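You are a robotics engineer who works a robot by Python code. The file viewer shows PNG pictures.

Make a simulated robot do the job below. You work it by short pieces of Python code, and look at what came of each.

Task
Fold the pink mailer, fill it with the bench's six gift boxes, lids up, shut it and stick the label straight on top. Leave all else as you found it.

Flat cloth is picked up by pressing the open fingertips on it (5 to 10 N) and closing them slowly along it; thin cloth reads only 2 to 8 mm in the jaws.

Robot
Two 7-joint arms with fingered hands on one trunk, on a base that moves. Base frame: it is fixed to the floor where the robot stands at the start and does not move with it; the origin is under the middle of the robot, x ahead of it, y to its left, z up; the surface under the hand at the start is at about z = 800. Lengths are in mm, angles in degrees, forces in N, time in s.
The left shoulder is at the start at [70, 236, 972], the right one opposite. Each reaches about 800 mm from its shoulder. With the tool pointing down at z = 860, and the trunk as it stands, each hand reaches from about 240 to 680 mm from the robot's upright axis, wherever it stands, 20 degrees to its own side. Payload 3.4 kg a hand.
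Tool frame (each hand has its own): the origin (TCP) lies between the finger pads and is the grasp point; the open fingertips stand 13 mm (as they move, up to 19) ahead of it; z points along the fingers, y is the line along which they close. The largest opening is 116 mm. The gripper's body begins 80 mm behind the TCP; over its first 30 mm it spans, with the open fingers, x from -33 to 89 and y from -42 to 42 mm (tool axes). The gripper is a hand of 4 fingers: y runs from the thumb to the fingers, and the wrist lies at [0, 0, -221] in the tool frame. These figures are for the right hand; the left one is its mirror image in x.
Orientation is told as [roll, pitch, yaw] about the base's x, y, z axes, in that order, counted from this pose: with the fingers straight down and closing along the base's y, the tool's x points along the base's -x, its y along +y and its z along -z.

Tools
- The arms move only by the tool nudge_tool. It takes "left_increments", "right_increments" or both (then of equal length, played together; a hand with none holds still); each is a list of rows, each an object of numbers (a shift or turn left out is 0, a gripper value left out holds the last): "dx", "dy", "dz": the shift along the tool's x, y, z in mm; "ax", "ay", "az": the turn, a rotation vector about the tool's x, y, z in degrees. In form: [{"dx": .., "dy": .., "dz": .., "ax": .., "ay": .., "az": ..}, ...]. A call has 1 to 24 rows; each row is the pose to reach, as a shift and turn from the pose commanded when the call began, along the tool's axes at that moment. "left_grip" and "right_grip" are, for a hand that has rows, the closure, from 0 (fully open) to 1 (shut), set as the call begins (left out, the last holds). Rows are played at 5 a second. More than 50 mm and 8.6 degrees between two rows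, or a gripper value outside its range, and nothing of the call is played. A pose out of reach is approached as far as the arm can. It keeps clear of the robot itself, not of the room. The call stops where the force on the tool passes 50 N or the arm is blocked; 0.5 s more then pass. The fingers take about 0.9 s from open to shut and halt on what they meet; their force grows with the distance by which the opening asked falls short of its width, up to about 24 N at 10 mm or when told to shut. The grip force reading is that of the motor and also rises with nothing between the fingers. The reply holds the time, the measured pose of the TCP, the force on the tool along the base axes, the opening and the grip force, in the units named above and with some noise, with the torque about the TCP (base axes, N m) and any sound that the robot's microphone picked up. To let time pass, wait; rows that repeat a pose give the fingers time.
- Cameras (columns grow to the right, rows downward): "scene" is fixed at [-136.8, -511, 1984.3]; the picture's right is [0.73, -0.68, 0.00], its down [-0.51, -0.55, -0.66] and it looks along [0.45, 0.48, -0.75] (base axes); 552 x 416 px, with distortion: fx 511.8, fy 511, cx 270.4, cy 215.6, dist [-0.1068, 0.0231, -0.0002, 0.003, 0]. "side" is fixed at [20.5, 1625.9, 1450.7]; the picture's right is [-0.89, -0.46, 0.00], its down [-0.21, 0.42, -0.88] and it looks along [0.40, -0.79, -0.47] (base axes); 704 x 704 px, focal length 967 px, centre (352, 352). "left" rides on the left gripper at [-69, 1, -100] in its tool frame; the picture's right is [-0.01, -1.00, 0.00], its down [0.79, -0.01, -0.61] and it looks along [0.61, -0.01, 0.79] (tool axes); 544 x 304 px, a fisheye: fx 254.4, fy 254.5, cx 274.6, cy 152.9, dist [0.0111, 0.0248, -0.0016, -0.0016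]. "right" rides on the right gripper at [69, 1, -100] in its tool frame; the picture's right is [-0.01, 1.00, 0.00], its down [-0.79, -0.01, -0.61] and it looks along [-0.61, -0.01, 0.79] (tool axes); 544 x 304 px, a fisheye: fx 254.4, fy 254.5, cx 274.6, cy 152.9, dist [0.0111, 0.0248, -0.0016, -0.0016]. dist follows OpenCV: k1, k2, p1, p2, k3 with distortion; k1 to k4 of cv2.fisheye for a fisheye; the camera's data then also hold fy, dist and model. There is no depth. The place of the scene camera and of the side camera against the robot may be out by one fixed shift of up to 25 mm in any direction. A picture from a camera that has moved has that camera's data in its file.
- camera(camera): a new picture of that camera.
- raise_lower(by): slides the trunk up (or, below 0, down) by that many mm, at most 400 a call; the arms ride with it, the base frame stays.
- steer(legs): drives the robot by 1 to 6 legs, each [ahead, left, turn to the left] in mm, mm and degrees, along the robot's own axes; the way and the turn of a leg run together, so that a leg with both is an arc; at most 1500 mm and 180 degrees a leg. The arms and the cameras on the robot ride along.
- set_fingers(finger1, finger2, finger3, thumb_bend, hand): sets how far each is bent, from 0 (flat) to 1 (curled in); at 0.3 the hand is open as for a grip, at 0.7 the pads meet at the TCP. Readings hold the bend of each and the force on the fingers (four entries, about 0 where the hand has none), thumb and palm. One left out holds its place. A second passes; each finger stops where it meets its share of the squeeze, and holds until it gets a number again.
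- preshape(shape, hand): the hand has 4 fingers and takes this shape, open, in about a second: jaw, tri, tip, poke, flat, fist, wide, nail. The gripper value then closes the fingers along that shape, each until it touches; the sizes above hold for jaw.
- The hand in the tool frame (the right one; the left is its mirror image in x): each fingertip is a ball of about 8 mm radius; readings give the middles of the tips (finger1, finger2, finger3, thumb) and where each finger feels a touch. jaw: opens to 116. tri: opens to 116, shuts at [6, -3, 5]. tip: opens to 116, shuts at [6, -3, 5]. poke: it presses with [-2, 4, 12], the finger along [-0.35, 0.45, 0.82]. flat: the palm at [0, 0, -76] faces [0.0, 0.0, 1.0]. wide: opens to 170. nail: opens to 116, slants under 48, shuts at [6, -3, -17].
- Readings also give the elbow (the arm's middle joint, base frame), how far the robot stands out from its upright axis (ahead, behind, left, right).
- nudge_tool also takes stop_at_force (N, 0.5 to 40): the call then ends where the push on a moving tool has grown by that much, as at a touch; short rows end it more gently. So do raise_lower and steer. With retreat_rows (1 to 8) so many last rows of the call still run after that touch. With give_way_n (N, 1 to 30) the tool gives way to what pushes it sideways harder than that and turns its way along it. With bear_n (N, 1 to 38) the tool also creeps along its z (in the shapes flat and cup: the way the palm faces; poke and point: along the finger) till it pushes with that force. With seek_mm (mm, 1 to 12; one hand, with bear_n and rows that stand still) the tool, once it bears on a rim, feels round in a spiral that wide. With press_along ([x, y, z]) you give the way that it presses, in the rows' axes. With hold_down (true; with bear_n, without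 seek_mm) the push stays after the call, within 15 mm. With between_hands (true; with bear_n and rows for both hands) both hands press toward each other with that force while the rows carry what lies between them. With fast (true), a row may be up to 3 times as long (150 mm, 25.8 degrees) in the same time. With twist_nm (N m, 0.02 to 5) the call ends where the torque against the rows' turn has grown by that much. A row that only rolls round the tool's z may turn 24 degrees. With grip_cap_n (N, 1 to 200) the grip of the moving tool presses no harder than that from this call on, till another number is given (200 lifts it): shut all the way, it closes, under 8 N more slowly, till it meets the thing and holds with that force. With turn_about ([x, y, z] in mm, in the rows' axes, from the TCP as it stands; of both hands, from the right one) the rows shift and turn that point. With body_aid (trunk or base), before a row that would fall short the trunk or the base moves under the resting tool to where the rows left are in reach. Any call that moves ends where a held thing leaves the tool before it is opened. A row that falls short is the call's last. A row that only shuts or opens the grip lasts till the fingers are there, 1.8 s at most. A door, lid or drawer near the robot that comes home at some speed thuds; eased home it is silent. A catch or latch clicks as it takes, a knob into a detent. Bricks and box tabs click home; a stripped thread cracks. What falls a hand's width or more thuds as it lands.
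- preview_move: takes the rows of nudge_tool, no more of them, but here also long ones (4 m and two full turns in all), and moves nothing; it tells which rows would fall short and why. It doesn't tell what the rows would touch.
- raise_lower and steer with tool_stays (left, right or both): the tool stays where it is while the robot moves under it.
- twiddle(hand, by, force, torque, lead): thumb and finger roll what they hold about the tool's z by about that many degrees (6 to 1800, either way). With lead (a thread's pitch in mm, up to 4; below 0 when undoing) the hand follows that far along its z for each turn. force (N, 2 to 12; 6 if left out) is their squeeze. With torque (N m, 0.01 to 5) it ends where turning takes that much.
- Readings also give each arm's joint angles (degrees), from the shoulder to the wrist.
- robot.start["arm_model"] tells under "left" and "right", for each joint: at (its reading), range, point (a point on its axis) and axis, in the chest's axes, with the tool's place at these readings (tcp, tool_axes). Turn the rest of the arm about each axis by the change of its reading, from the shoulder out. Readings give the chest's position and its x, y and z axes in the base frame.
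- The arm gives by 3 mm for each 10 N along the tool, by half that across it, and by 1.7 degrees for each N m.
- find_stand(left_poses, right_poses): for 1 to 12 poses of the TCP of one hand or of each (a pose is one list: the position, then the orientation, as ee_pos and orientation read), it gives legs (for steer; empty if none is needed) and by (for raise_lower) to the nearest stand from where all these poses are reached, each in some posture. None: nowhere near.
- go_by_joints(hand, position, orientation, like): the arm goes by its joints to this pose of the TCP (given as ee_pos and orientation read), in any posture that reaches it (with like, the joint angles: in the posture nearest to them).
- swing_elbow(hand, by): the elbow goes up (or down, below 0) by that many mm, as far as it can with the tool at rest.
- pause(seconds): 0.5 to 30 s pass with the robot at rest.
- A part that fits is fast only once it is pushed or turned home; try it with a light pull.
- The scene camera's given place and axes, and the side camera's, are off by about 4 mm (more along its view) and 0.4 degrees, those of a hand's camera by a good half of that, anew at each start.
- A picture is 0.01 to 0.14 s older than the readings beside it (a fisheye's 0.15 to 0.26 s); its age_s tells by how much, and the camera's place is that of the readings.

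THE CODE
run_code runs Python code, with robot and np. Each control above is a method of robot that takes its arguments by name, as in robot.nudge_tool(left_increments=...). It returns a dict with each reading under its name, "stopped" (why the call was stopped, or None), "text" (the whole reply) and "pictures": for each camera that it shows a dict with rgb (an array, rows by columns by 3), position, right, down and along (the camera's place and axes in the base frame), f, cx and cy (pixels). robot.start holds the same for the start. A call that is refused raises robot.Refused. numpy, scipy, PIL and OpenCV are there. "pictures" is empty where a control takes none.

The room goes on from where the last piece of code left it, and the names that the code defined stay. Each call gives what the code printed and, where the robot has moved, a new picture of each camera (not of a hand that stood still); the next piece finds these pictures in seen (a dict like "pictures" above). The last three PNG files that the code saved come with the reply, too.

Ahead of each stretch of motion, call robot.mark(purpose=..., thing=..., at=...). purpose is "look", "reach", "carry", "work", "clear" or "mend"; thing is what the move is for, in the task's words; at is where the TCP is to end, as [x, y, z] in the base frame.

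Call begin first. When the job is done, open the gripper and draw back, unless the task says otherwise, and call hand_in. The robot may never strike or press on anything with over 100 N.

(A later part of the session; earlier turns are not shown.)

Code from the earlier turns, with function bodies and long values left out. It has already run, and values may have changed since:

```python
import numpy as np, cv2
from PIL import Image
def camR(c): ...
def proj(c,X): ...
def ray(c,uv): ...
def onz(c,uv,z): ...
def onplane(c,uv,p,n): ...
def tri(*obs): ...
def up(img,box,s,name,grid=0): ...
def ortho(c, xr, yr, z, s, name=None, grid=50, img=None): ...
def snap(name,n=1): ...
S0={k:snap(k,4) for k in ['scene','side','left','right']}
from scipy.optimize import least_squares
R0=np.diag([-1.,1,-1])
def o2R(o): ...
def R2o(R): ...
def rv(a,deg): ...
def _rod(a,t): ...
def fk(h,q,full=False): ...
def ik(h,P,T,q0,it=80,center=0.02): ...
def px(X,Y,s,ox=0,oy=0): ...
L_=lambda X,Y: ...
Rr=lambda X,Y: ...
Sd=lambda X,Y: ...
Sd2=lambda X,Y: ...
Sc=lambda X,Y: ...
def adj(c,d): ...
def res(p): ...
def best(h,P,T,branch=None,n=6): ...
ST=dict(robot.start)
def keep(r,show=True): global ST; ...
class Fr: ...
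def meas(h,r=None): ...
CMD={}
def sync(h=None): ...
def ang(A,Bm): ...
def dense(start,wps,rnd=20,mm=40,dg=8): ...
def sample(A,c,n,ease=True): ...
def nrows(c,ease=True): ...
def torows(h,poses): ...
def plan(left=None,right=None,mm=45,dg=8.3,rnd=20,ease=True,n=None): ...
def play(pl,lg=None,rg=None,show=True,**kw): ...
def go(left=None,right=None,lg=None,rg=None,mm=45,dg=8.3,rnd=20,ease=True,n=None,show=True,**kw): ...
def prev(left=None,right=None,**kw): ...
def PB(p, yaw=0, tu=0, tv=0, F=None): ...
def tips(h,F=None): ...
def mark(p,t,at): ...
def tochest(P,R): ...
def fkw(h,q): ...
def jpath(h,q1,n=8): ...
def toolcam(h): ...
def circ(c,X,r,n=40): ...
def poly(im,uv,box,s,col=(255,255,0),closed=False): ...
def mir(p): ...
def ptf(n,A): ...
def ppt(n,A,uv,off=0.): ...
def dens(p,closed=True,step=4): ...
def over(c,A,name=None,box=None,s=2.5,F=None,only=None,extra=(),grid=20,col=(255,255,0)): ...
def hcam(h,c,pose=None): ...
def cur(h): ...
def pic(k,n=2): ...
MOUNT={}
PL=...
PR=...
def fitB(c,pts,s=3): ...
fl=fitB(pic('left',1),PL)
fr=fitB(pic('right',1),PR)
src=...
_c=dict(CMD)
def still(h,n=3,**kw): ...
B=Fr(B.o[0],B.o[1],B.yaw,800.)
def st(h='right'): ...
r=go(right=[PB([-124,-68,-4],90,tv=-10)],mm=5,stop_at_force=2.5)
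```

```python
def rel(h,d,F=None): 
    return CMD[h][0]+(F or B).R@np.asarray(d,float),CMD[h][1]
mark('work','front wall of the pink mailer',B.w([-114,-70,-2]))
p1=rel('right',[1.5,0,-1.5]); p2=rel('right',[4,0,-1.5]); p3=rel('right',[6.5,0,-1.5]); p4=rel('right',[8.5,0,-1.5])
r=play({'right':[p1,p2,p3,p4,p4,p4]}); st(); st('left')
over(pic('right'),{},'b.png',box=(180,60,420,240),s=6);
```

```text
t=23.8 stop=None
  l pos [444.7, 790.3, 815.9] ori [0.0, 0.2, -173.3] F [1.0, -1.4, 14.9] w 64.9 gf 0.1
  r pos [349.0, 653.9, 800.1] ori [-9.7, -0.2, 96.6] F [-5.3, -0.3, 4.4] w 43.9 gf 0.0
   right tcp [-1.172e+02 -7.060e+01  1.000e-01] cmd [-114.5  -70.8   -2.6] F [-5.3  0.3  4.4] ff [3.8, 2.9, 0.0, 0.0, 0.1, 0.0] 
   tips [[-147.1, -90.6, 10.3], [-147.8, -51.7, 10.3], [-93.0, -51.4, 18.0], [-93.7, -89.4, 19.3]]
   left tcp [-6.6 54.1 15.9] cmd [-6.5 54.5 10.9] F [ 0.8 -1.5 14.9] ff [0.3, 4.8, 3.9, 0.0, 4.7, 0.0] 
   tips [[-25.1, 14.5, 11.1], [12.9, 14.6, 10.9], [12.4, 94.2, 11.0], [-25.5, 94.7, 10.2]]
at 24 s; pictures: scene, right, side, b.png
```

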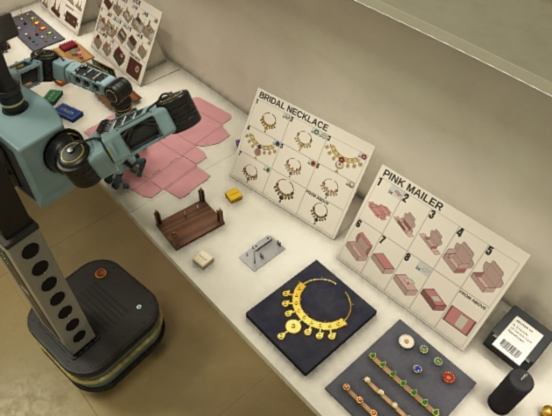

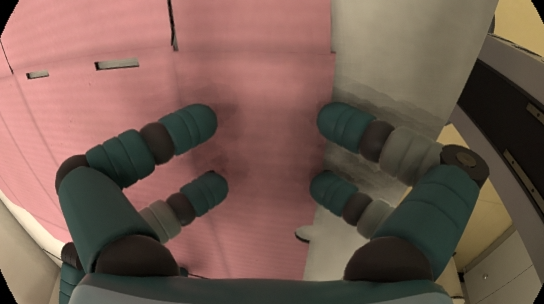

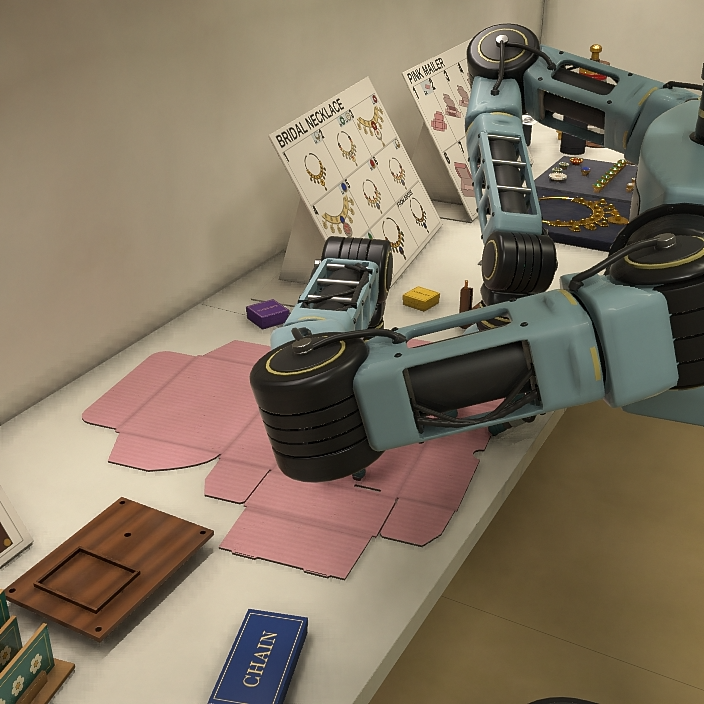

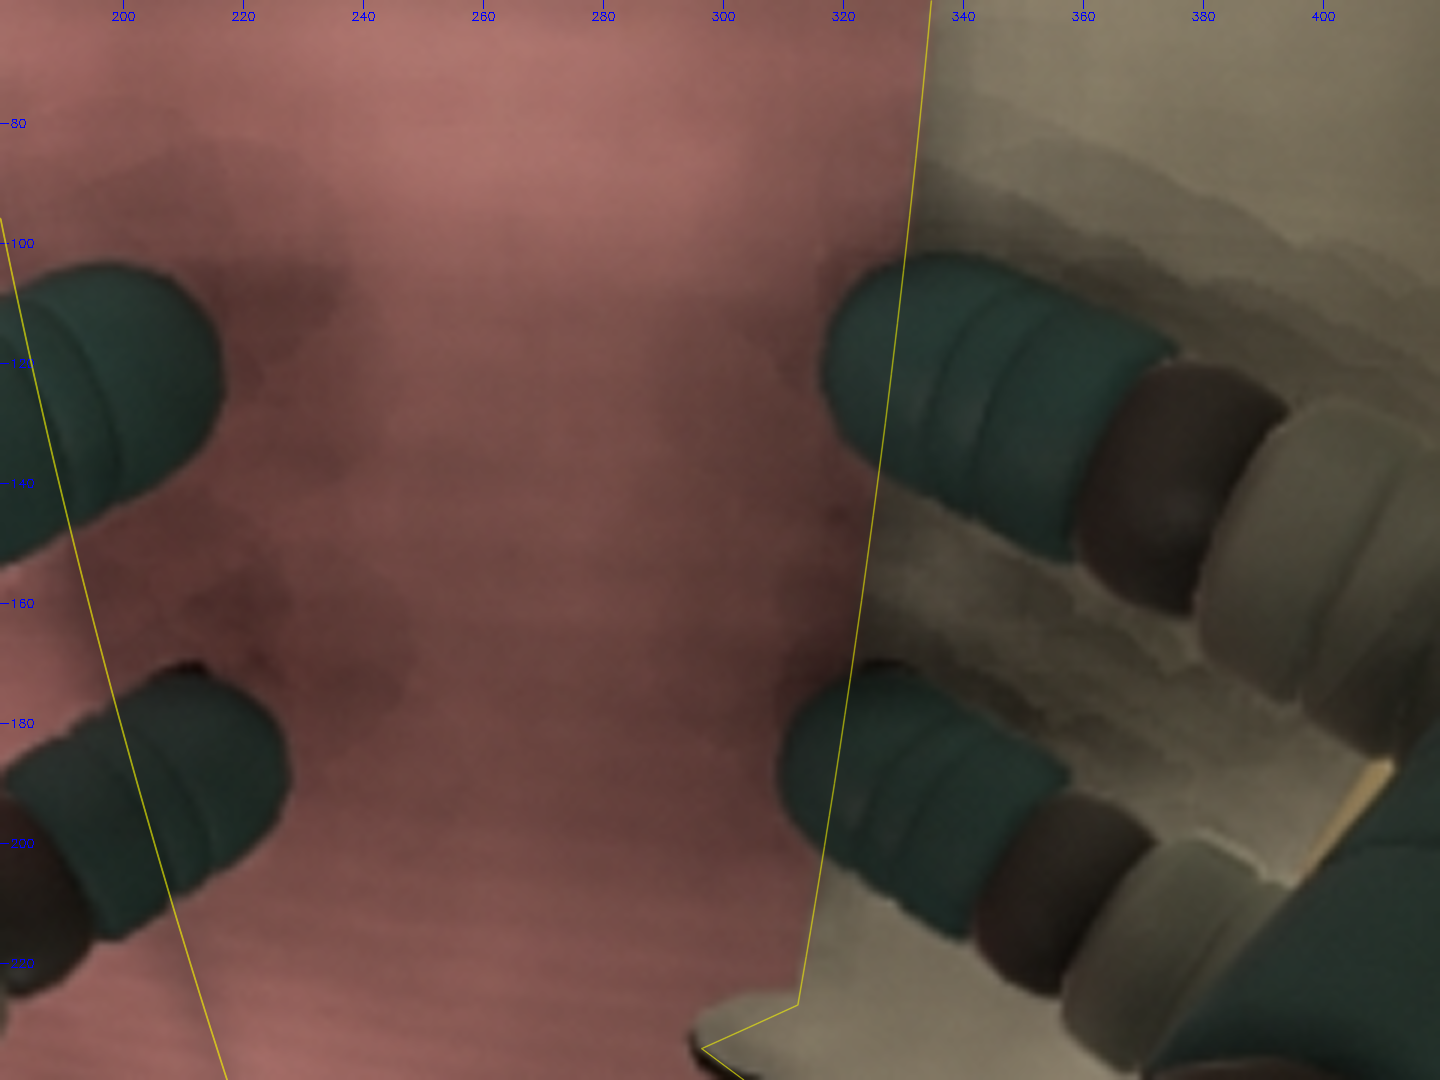

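```python
Cc=np.array([-48.5,-70.8,0.5])
def arcF(th,r=65.5): 
    t=np.radians(th); return PB(Cc+[-r*np.cos(t),0,r*np.sin(t)],90,tv=-10)
mark('work','front wall of the pink mailer',arcF(20)[0])
r=play({'right':[rel('right',[1,0,.5]),arcF(0),arcF(2),arcF(5),arcF(9),arcF(14),arcF(20),arcF(20)]}); st(); st('left')
over(pic('right'),{'F':20},'b.png',s=3);
```

```text
t=26.6 stop=None
  l pos [444.9, 790.6, 815.7] ori [-0.1, 0.0, -173.3] F [-0.2, 0.8, 13.5] w 64.5 gf 0.1
  r pos [355.8, 655.7, 823.6] ori [-9.9, -0.1, 96.6] F [0.9, -0.1, -0.1] w 44.2 gf 0.1
   right tcp [-110.2  -69.6   23.6] cmd [-110.   -70.8   22.9] F [ 0.9 -0.2 -0.1] ff [0.0, 0.0, 0.1, 0.1, 0.1, 0.0] 
   tips [[-139.6, -88.3, 33.6], [-139.8, -49.9, 32.5], [-86.1, -50.4, 41.6], [-86.8, -88.4, 42.9]]
   left tcp [-6.4 54.4 15.7] cmd [-6.5 54.5 10.9] F [-0.1  0.8 13.5] ff [4.0, 1.8, 1.6, 0.0, 6.7, 0.0] 
   tips [[-24.9, 14.8, 10.9], [13.0, 13.2, 11.6], [12.0, 95.2, 10.7], [-25.7, 94.2, 11.2]]
at 27 s; pictures: scene, right, side, b.png
```

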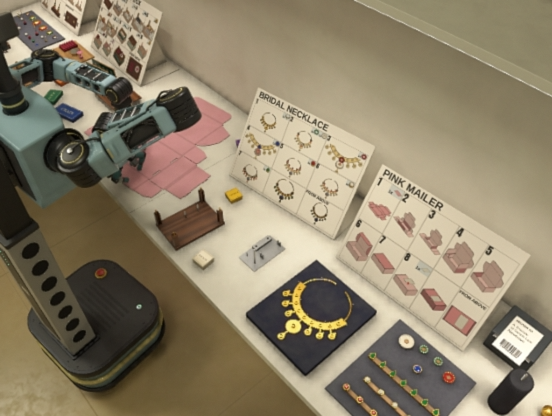

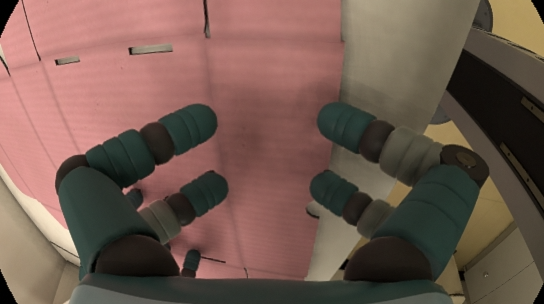

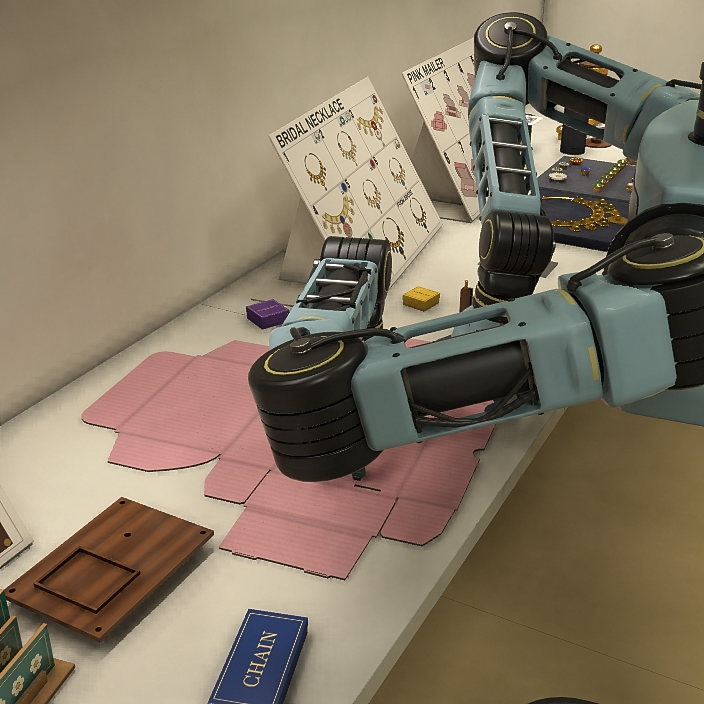

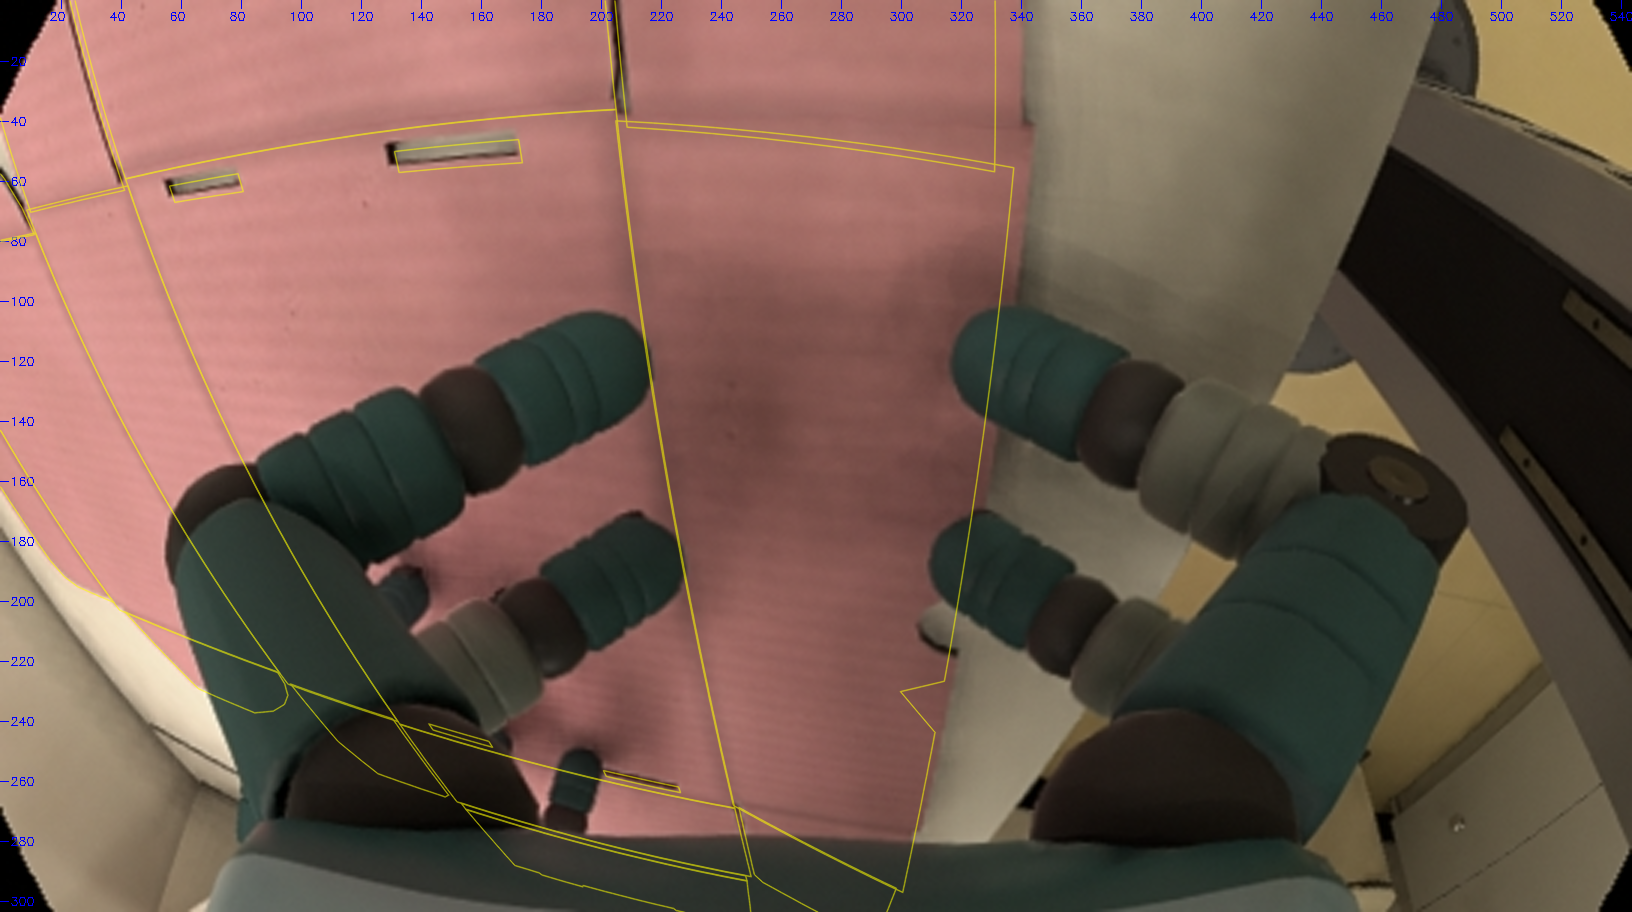

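```python
mark('mend','hold the pink mailer down',B.w([-5,55,14]))
r=still('left',3,bear_n=26,hold_down=True,show=False); st('left')
mark('mend','edge of the front wall',B.w([-112,-56,-2]))
r=go(right=[PB([-121,-58,10],90,tv=-10),PB([-121,-56,-2.0],90,tv=-10)],mm=9,rnd=4,show=False); st()
r=play({'right':[rel('right',[d,0,0]) for d in (2.5,5,7,9,11,11,11)]},show=False); st(); st('left')
over(pic('right'),{},'b.png',box=(230,60,420,240),s=7);
```

```text
left tcp [-6.5 54.  15.4] cmd [-6.5 53.7  8.4] F [ 0.4  1.5 23.5] ff [6.8, 5.4, 6.6, 0.0, 6.0, 0.1] 
   tips [[-26.0, 13.5, 12.0], [12.0, 14.1, 10.9], [12.3, 95.4, 11.1], [-25.8, 94.2, 11.2]]
   right tcp [-123.4  -54.    -0.6] cmd [-121.  -56.   -2.] F [0.  0.4 1.9] ff [0.7, 0.5, 0.0, 0.0, 0.0, 0.1] 
   tips [[-152.7, -72.8, 9.3], [-152.0, -34.8, 9.8], [-99.2, -34.7, 17.3], [-99.9, -72.7, 18.7]]
   right tcp [-114.7  -54.9    0.4] cmd [-110.  -56.   -2.] F [-11.5  -1.5   7.1] ff [7.8, 5.8, 0.0, 0.1, 0.0, 0.1] 
   tips [[-145.1, -73.8, 9.2], [-144.4, -36.2, 9.7], [-90.5, -35.7, 18.2], [-91.1, -73.7, 19.6]]
   left tcp [-6.6 54.3 15.5] cmd [-6.5 53.7  8.4] F [ 4.8  1.9 25.3] ff [7.2, 4.7, 2.2, 0.0, 10.9, 0.0] 
   tips [[-25.9, 14.5, 11.6], [12.6, 15.4, 11.8], [13.2, 94.5, 10.6], [-25.2, 95.0, 11.2]]
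at 31 s; pictures: scene, right, side, b.png
```

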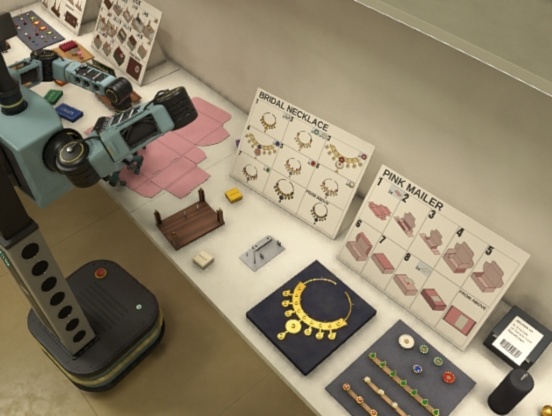

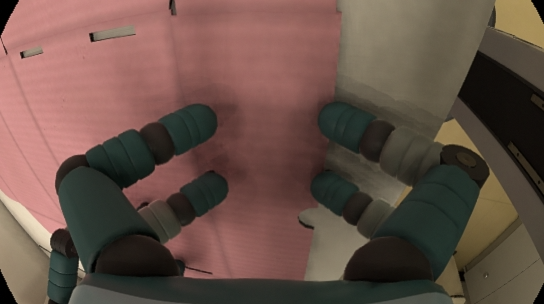

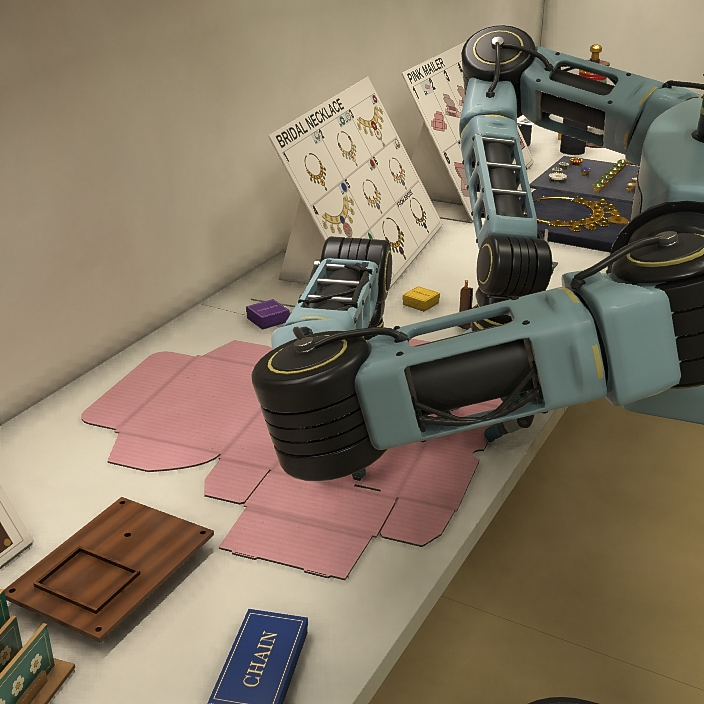

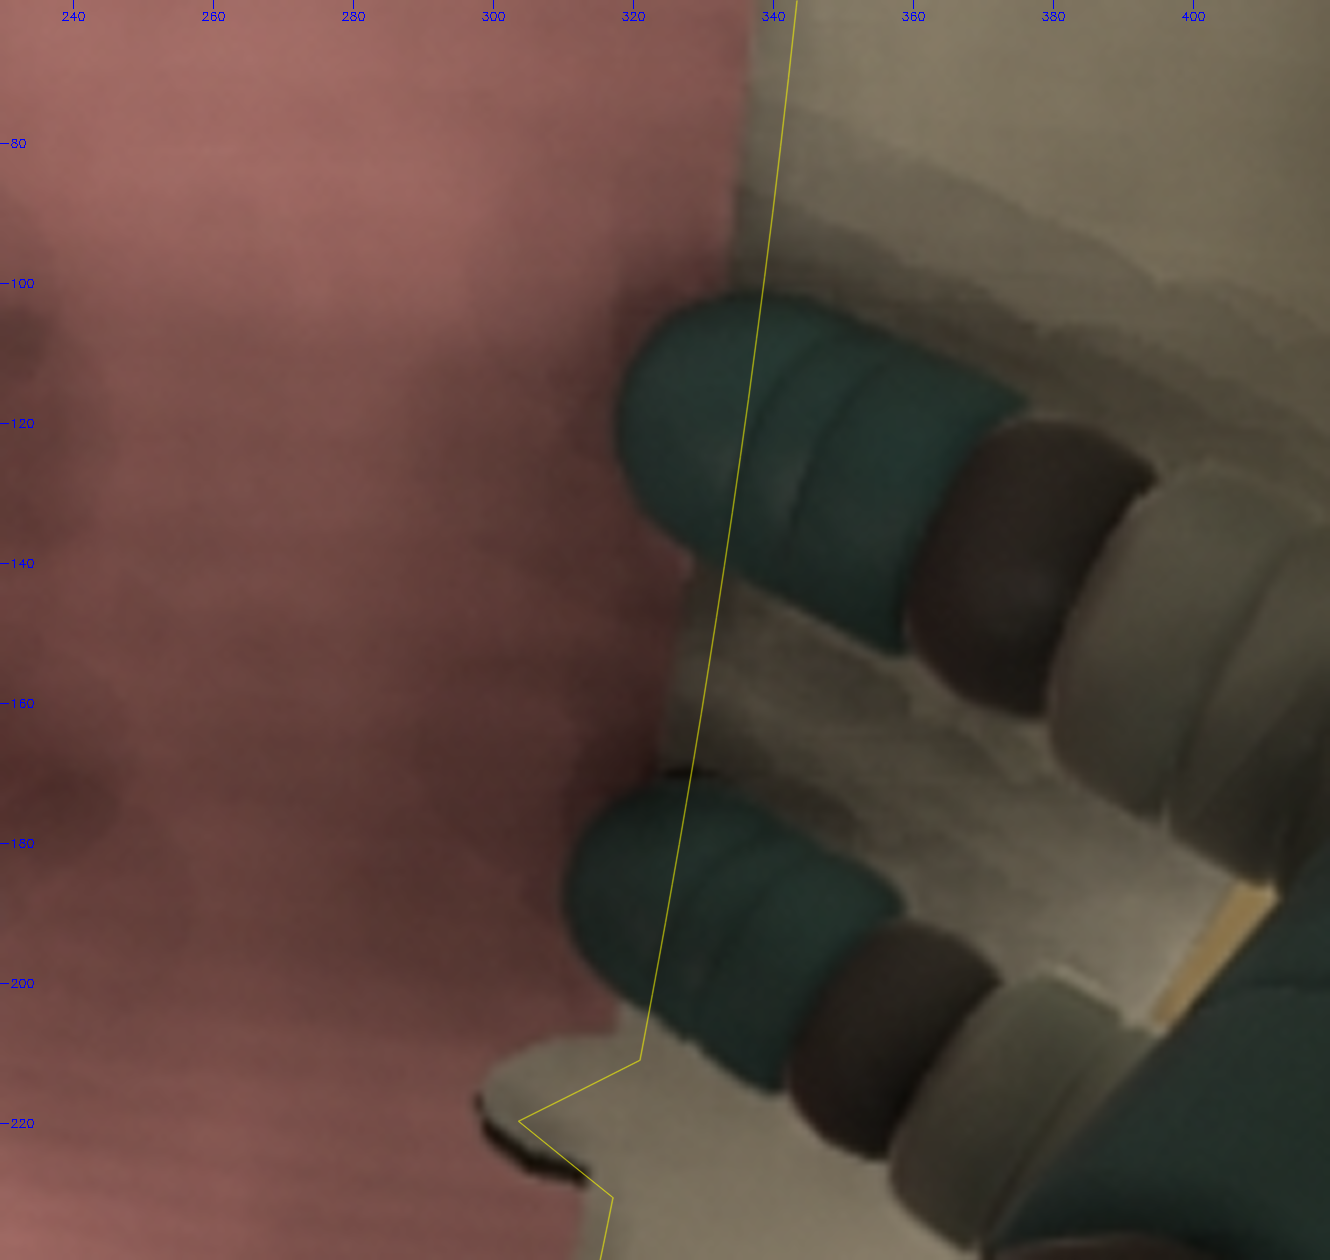

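```python
Cc=np.array([-47.6,-56,0.5])
mark('work','front wall of the pink mailer',arcF(7,63)[0])
r=play({'right':[arcF(t,63) for t in (-1,0,1,2,3,4.5,6,7.5,7.5,7.5)]},show=False); st(); st('left')
over(pic('right'),{'F':6},'b.png',s=3);
```

```text
right tcp [-115.4  -54.1    9.8] cmd [-110.1  -56.     8.7] F [-10.2  -1.5  -1.1] ff [5.0, 5.2, 0.1, 0.0, 0.0, 0.1] 
   tips [[-144.0, -73.7, 20.2], [-144.6, -35.5, 19.8], [-91.4, -34.7, 27.8], [-91.9, -72.8, 29.1]]
   left tcp [-6.2 54.4 15.6] cmd [-6.5 53.7  8.4] F [ 3.1  2.3 25.2] ff [9.2, 3.5, 6.1, 0.0, 6.9, 0.1] 
   tips [[-24.3, 14.9, 10.4], [13.3, 14.5, 11.7], [12.5, 95.0, 10.9], [-24.0, 93.3, 10.3]]
at 34 s; pictures: scene, right, side, b.png
```

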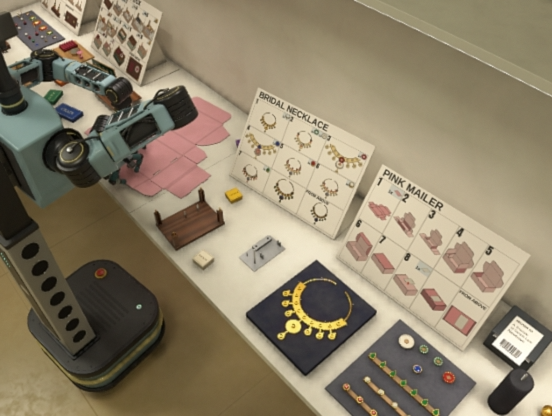

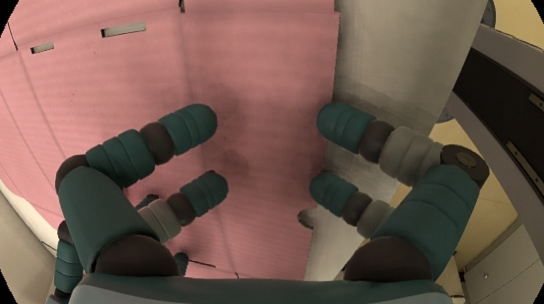

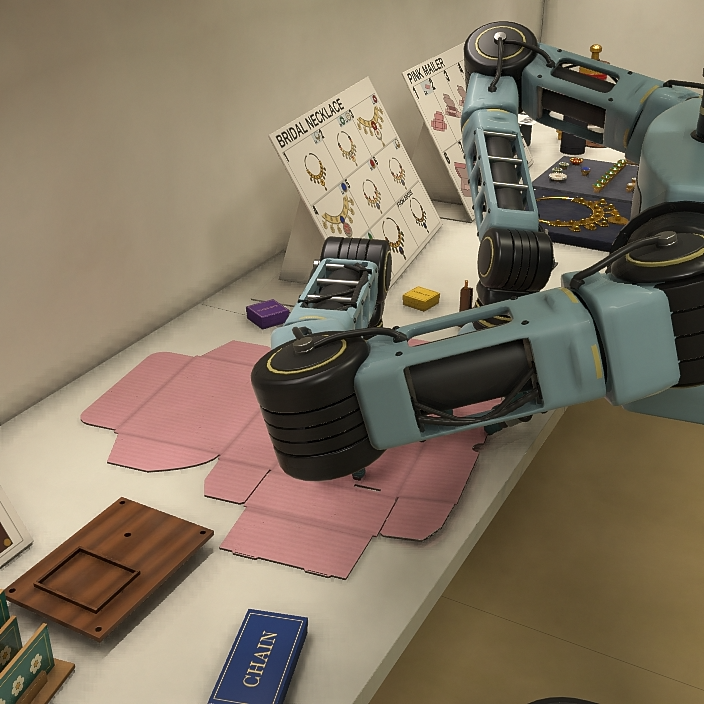

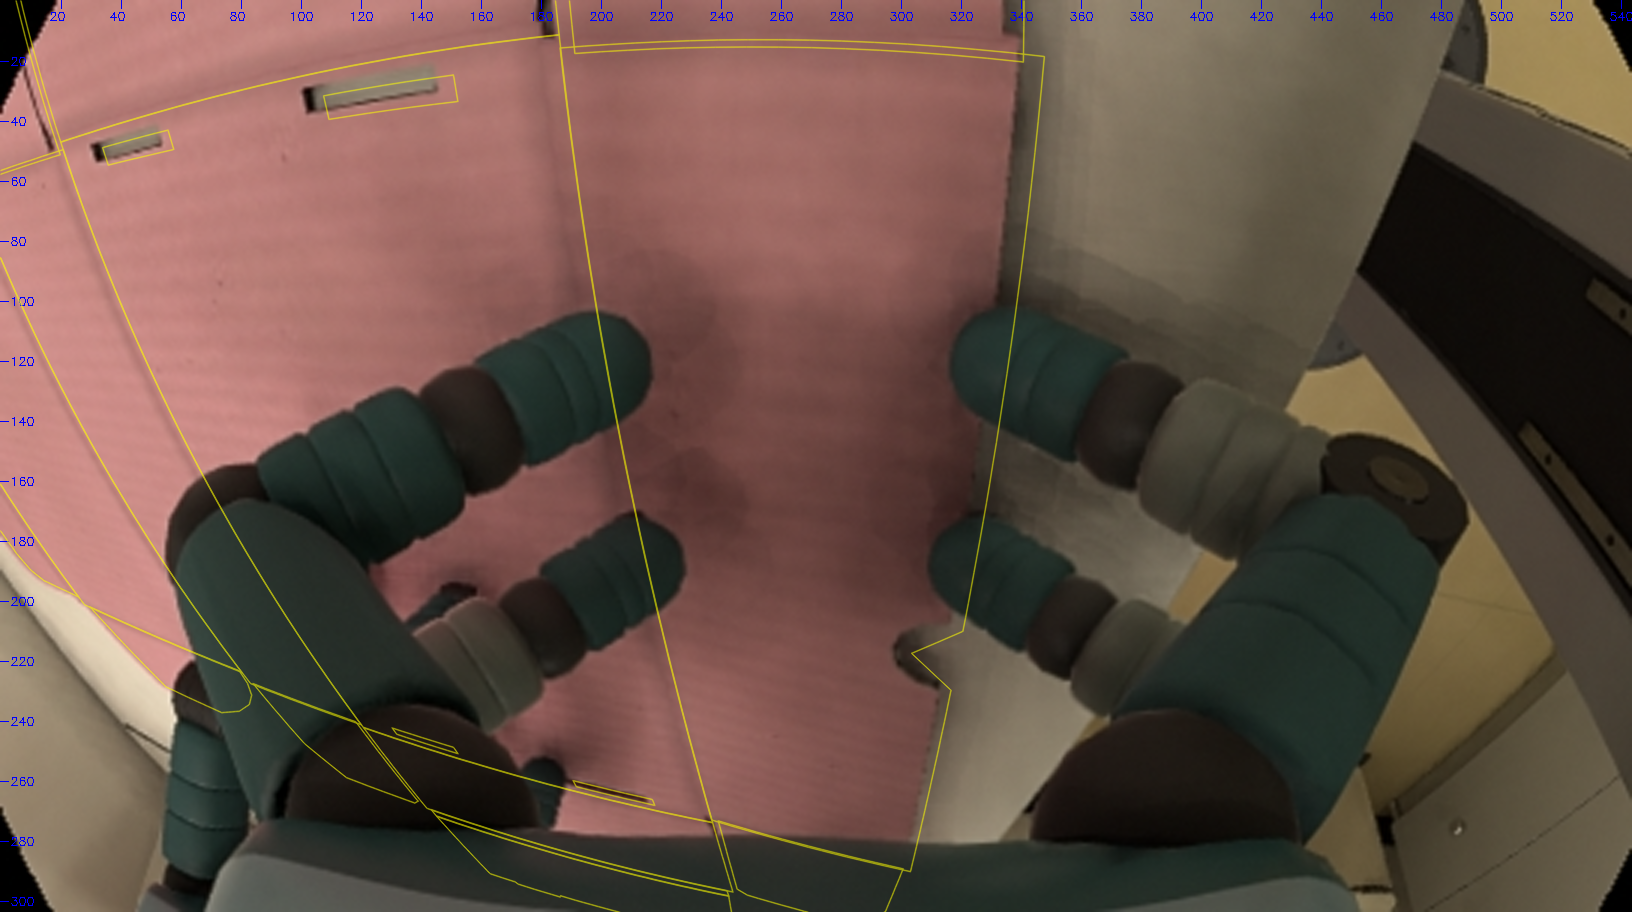

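```python
def cur(h):
    P,R=CMD[h]; F=np.array(ST[h+'_force']); f=R.T@F
    if np.linalg.norm(F)<2: return P,R
    return P+R@(f*[.3,.35,.3]),meas(h)[1]
def rt(th):
    F=np.array(ST['right_force'])@B.R; t=np.radians(th); print('  th',th,'radial',round(-F[0]*np.cos(t)+F[2]*np.sin(t),1),'tang',round(F[0]*np.sin(t)+F[2]*np.cos(t),1))
mark('work','front wall of the pink mailer',arcF(100,63)[0])
r=play({'right':[arcF(t,63.5) for t in (11,16,22,28,34,40,46,50,50)]},show=False); st(); rt(50)
if np.linalg.norm(ST['right_force'])>4:
    r=play({'right':[arcF(t,64) for t in (55,62,69,76,83,90,96,100,100)]},show=False); st(); rt(100)
over(pic('right'),{'F':100},'b.png',s=3);
```

```text
right tcp [-88.5 -53.8  50.4] cmd [-88.4 -56.   49.1] F [-0.2 -0.6 -0.7] ff [0.0, 0.1, 0.0, 0.1, 0.0, 0.0] 
   tips [[-117.2, -73.3, 60.8], [-117.6, -35.1, 60.6], [-64.4, -34.7, 68.4], [-65.1, -72.7, 69.6]]
  th 50 radial -0.4 tang -0.6
at 36 s; pictures: scene, right, side, b.png
```

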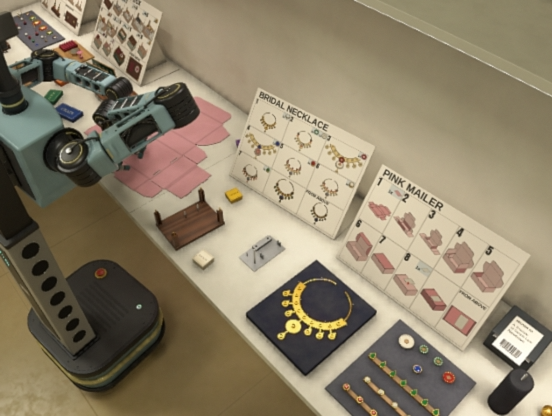

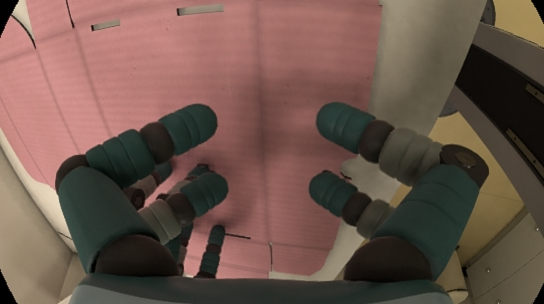

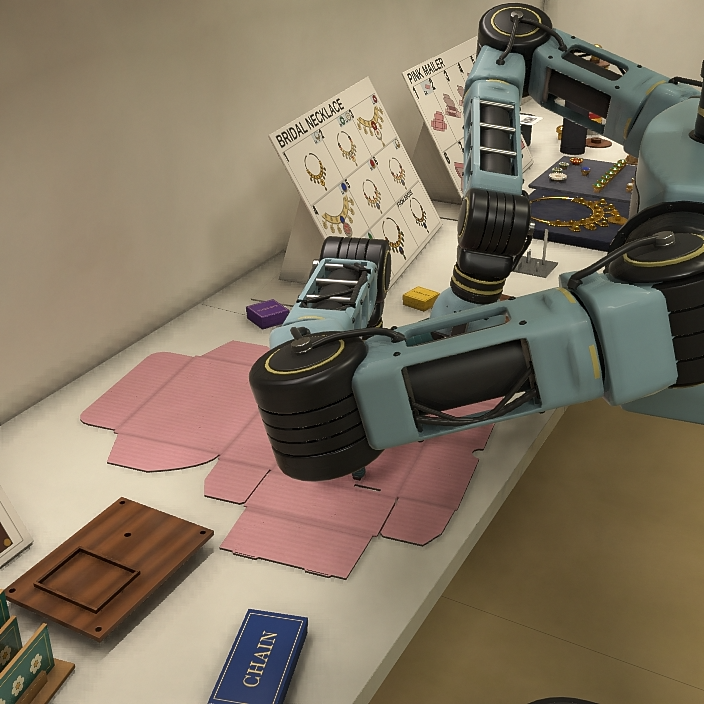

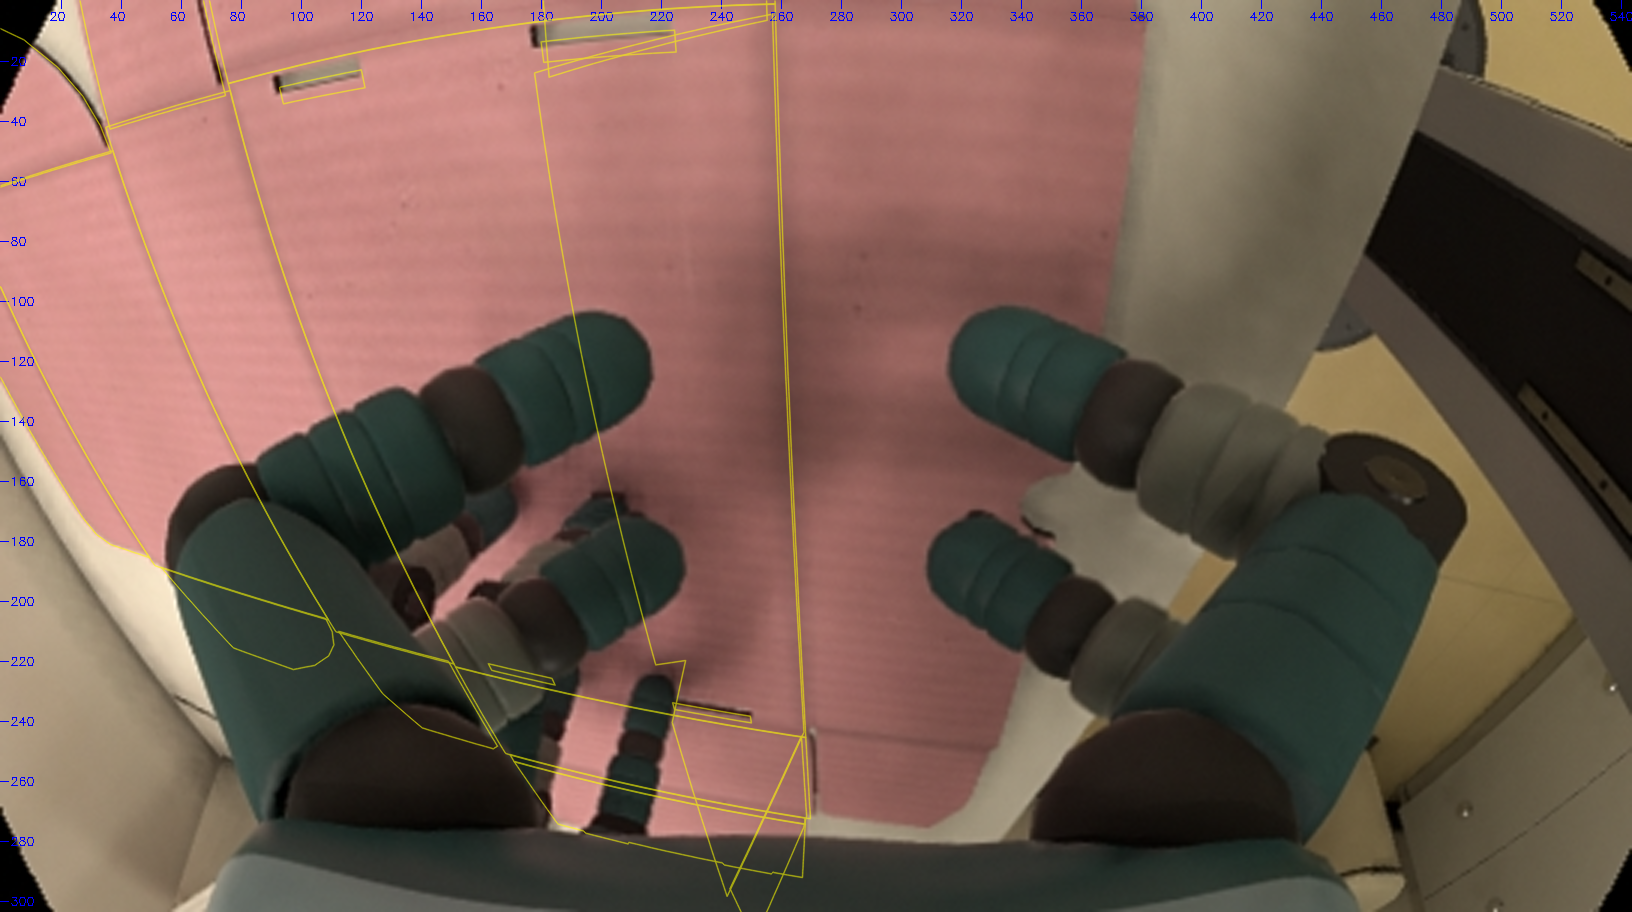

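```python
c=snap('side',3)
a=up(S0['side']['rgb'],(370,420,510,560),5,None,10); b=up(c['rgb'],(370,420,510,560),5,None,10)
Image.fromarray(np.hstack([a,b])).save('a.png')
cr=pic('right')
ims=[over(cr,{'F':t},None,box=(250,120,400,285),s=4,only=['F','efL','base']) for t in (0,3,6)]
Image.fromarray(np.hstack(ims)).save('b.png')
over(pic('left'),{'F':3},'c.png',s=3);
```

```text
at 36 s; pictures: a.png, b.png, c.png
```

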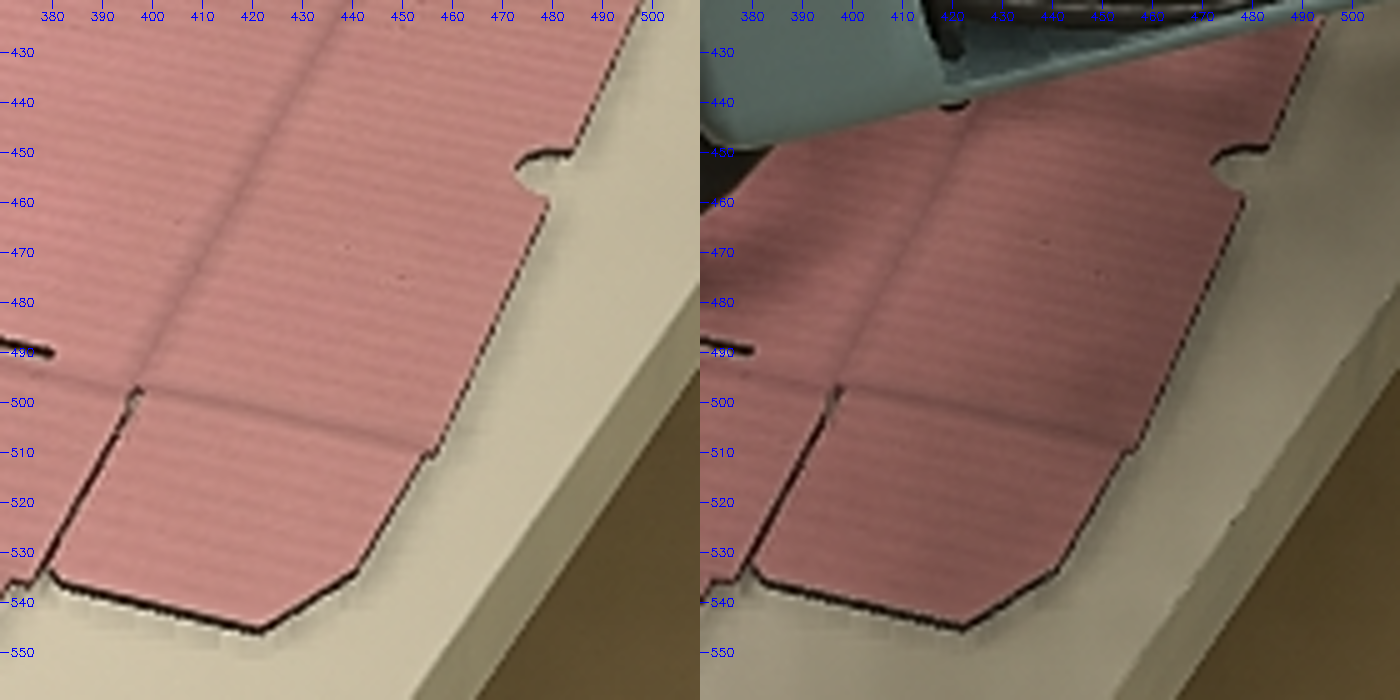

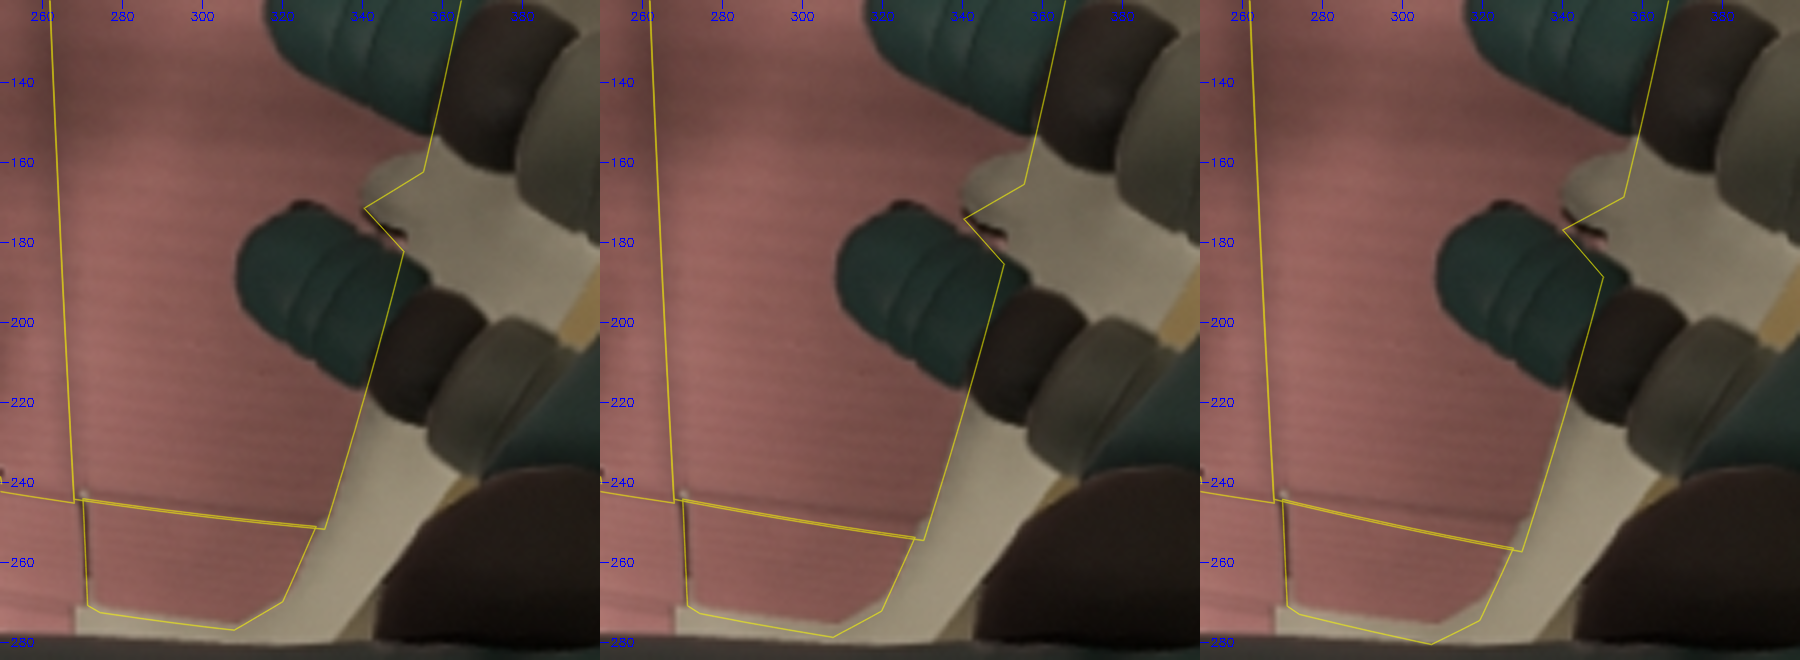

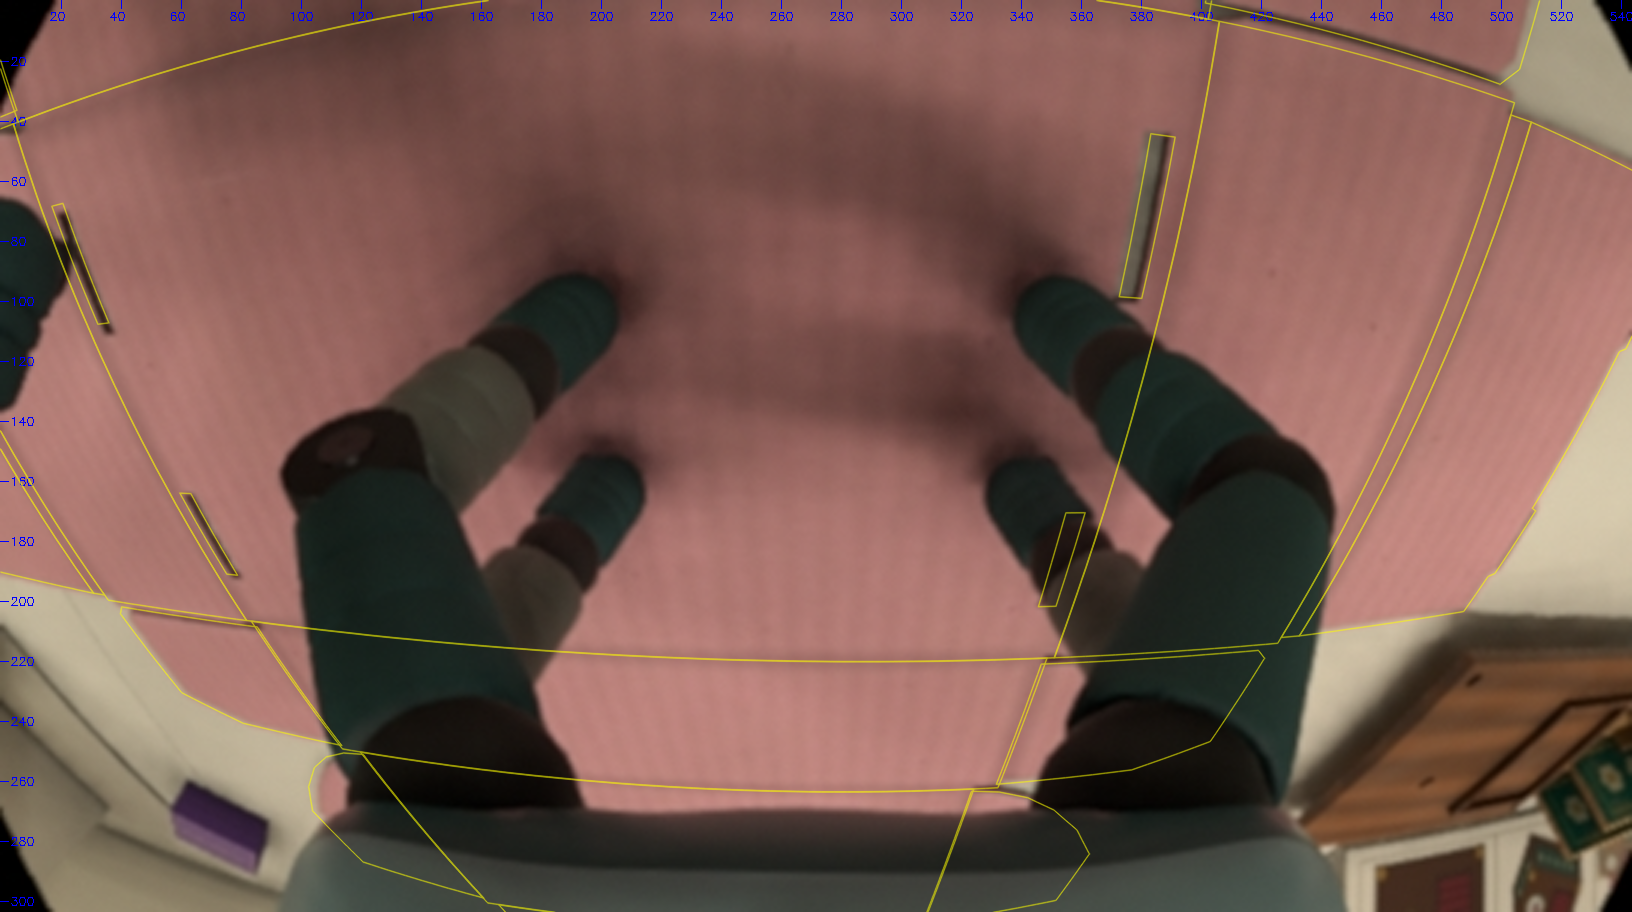

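```python
def Rf(yaw,tu=0,tv=0,psi=0,F=None):
    F=F or B
    return F.R@rv([0,0,1],psi)@rv([1,0,0],tu)@rv([0,1,0],tv)@rv([0,0,1],yaw)@R0
def at(pt,p,R,F=None): return (F or B).w(p)-R@np.asarray(pt,float),R
c1=np.array([19,26.7,-14.2]); c2=np.array([-19,26.7,-14.2])
nl=Rf(90,0,-10).T@B.R@np.array([0.4,0,-9.8]); print(nl)
nA=c1+nl+[3,0,0]
UE=-144.; HG=np.array([-76.,0,1.]); vA=-68
def edge(th,r=68.): t=np.radians(th); return HG+[-r*np.cos(t),0,r*np.sin(t)]
# A=finger1 (v more negative) leads and rises, B=finger2 stays low
R1=Rf(90,0,-10,14)
for R in (R1,Rf(90,-14,-10,14)):
    P,_=at(nA,[UE,vA,0],R); print([B.l(P+R@x).round(1) for x in (c1,c2)])
mark('mend','edge of the front wall',at(nA,[UE,vA,0],R1)[0])
w=[at(nA,[UE-6,vA,16],R1),at(nA,[UE-4,vA,-1.8],R1)]
prev(right=w+[at(nA,[UE+6,vA,12],Rf(90,-14,-10,14))])
r=go(right=w,mm=14,rnd=6,show=False); st()
over(pic('right'),{},'b.png',box=(230,60,420,240),s=7);
```

```text
[2.91336862e-16 1.30782904e+00 9.72057525e+00]
[array([-145.1,  -65.2,    9.8]), array([-154.3,  -28.3,    9.8])]
[array([-145.7,  -63. ,    8.8]), array([-154.6,  -27.2,   -0.4])]
5 rows; every row is in reach
right fingertips at the last pose, as now bent (base frame): [[324.0, 660.0, 822.0], [311.0, 695.0, 813.0], [360.0, 715.0, 821.0], [373.0, 681.0, 831.0]]
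   right tcp [-126.5  -39.9    1.8] cmd [-125.8  -39.8   -1.3] F [ 0.4  1.1 -0.2] ff [0.0, 0.0, 0.0, 0.1, 0.0, 0.0] 
   tips [[-149.7, -65.7, 12.2], [-159.3, -28.7, 11.7], [-107.7, -15.4, 19.8], [-99.3, -52.5, 21.2]]
at 38 s; pictures: scene, right, side, b.png
```

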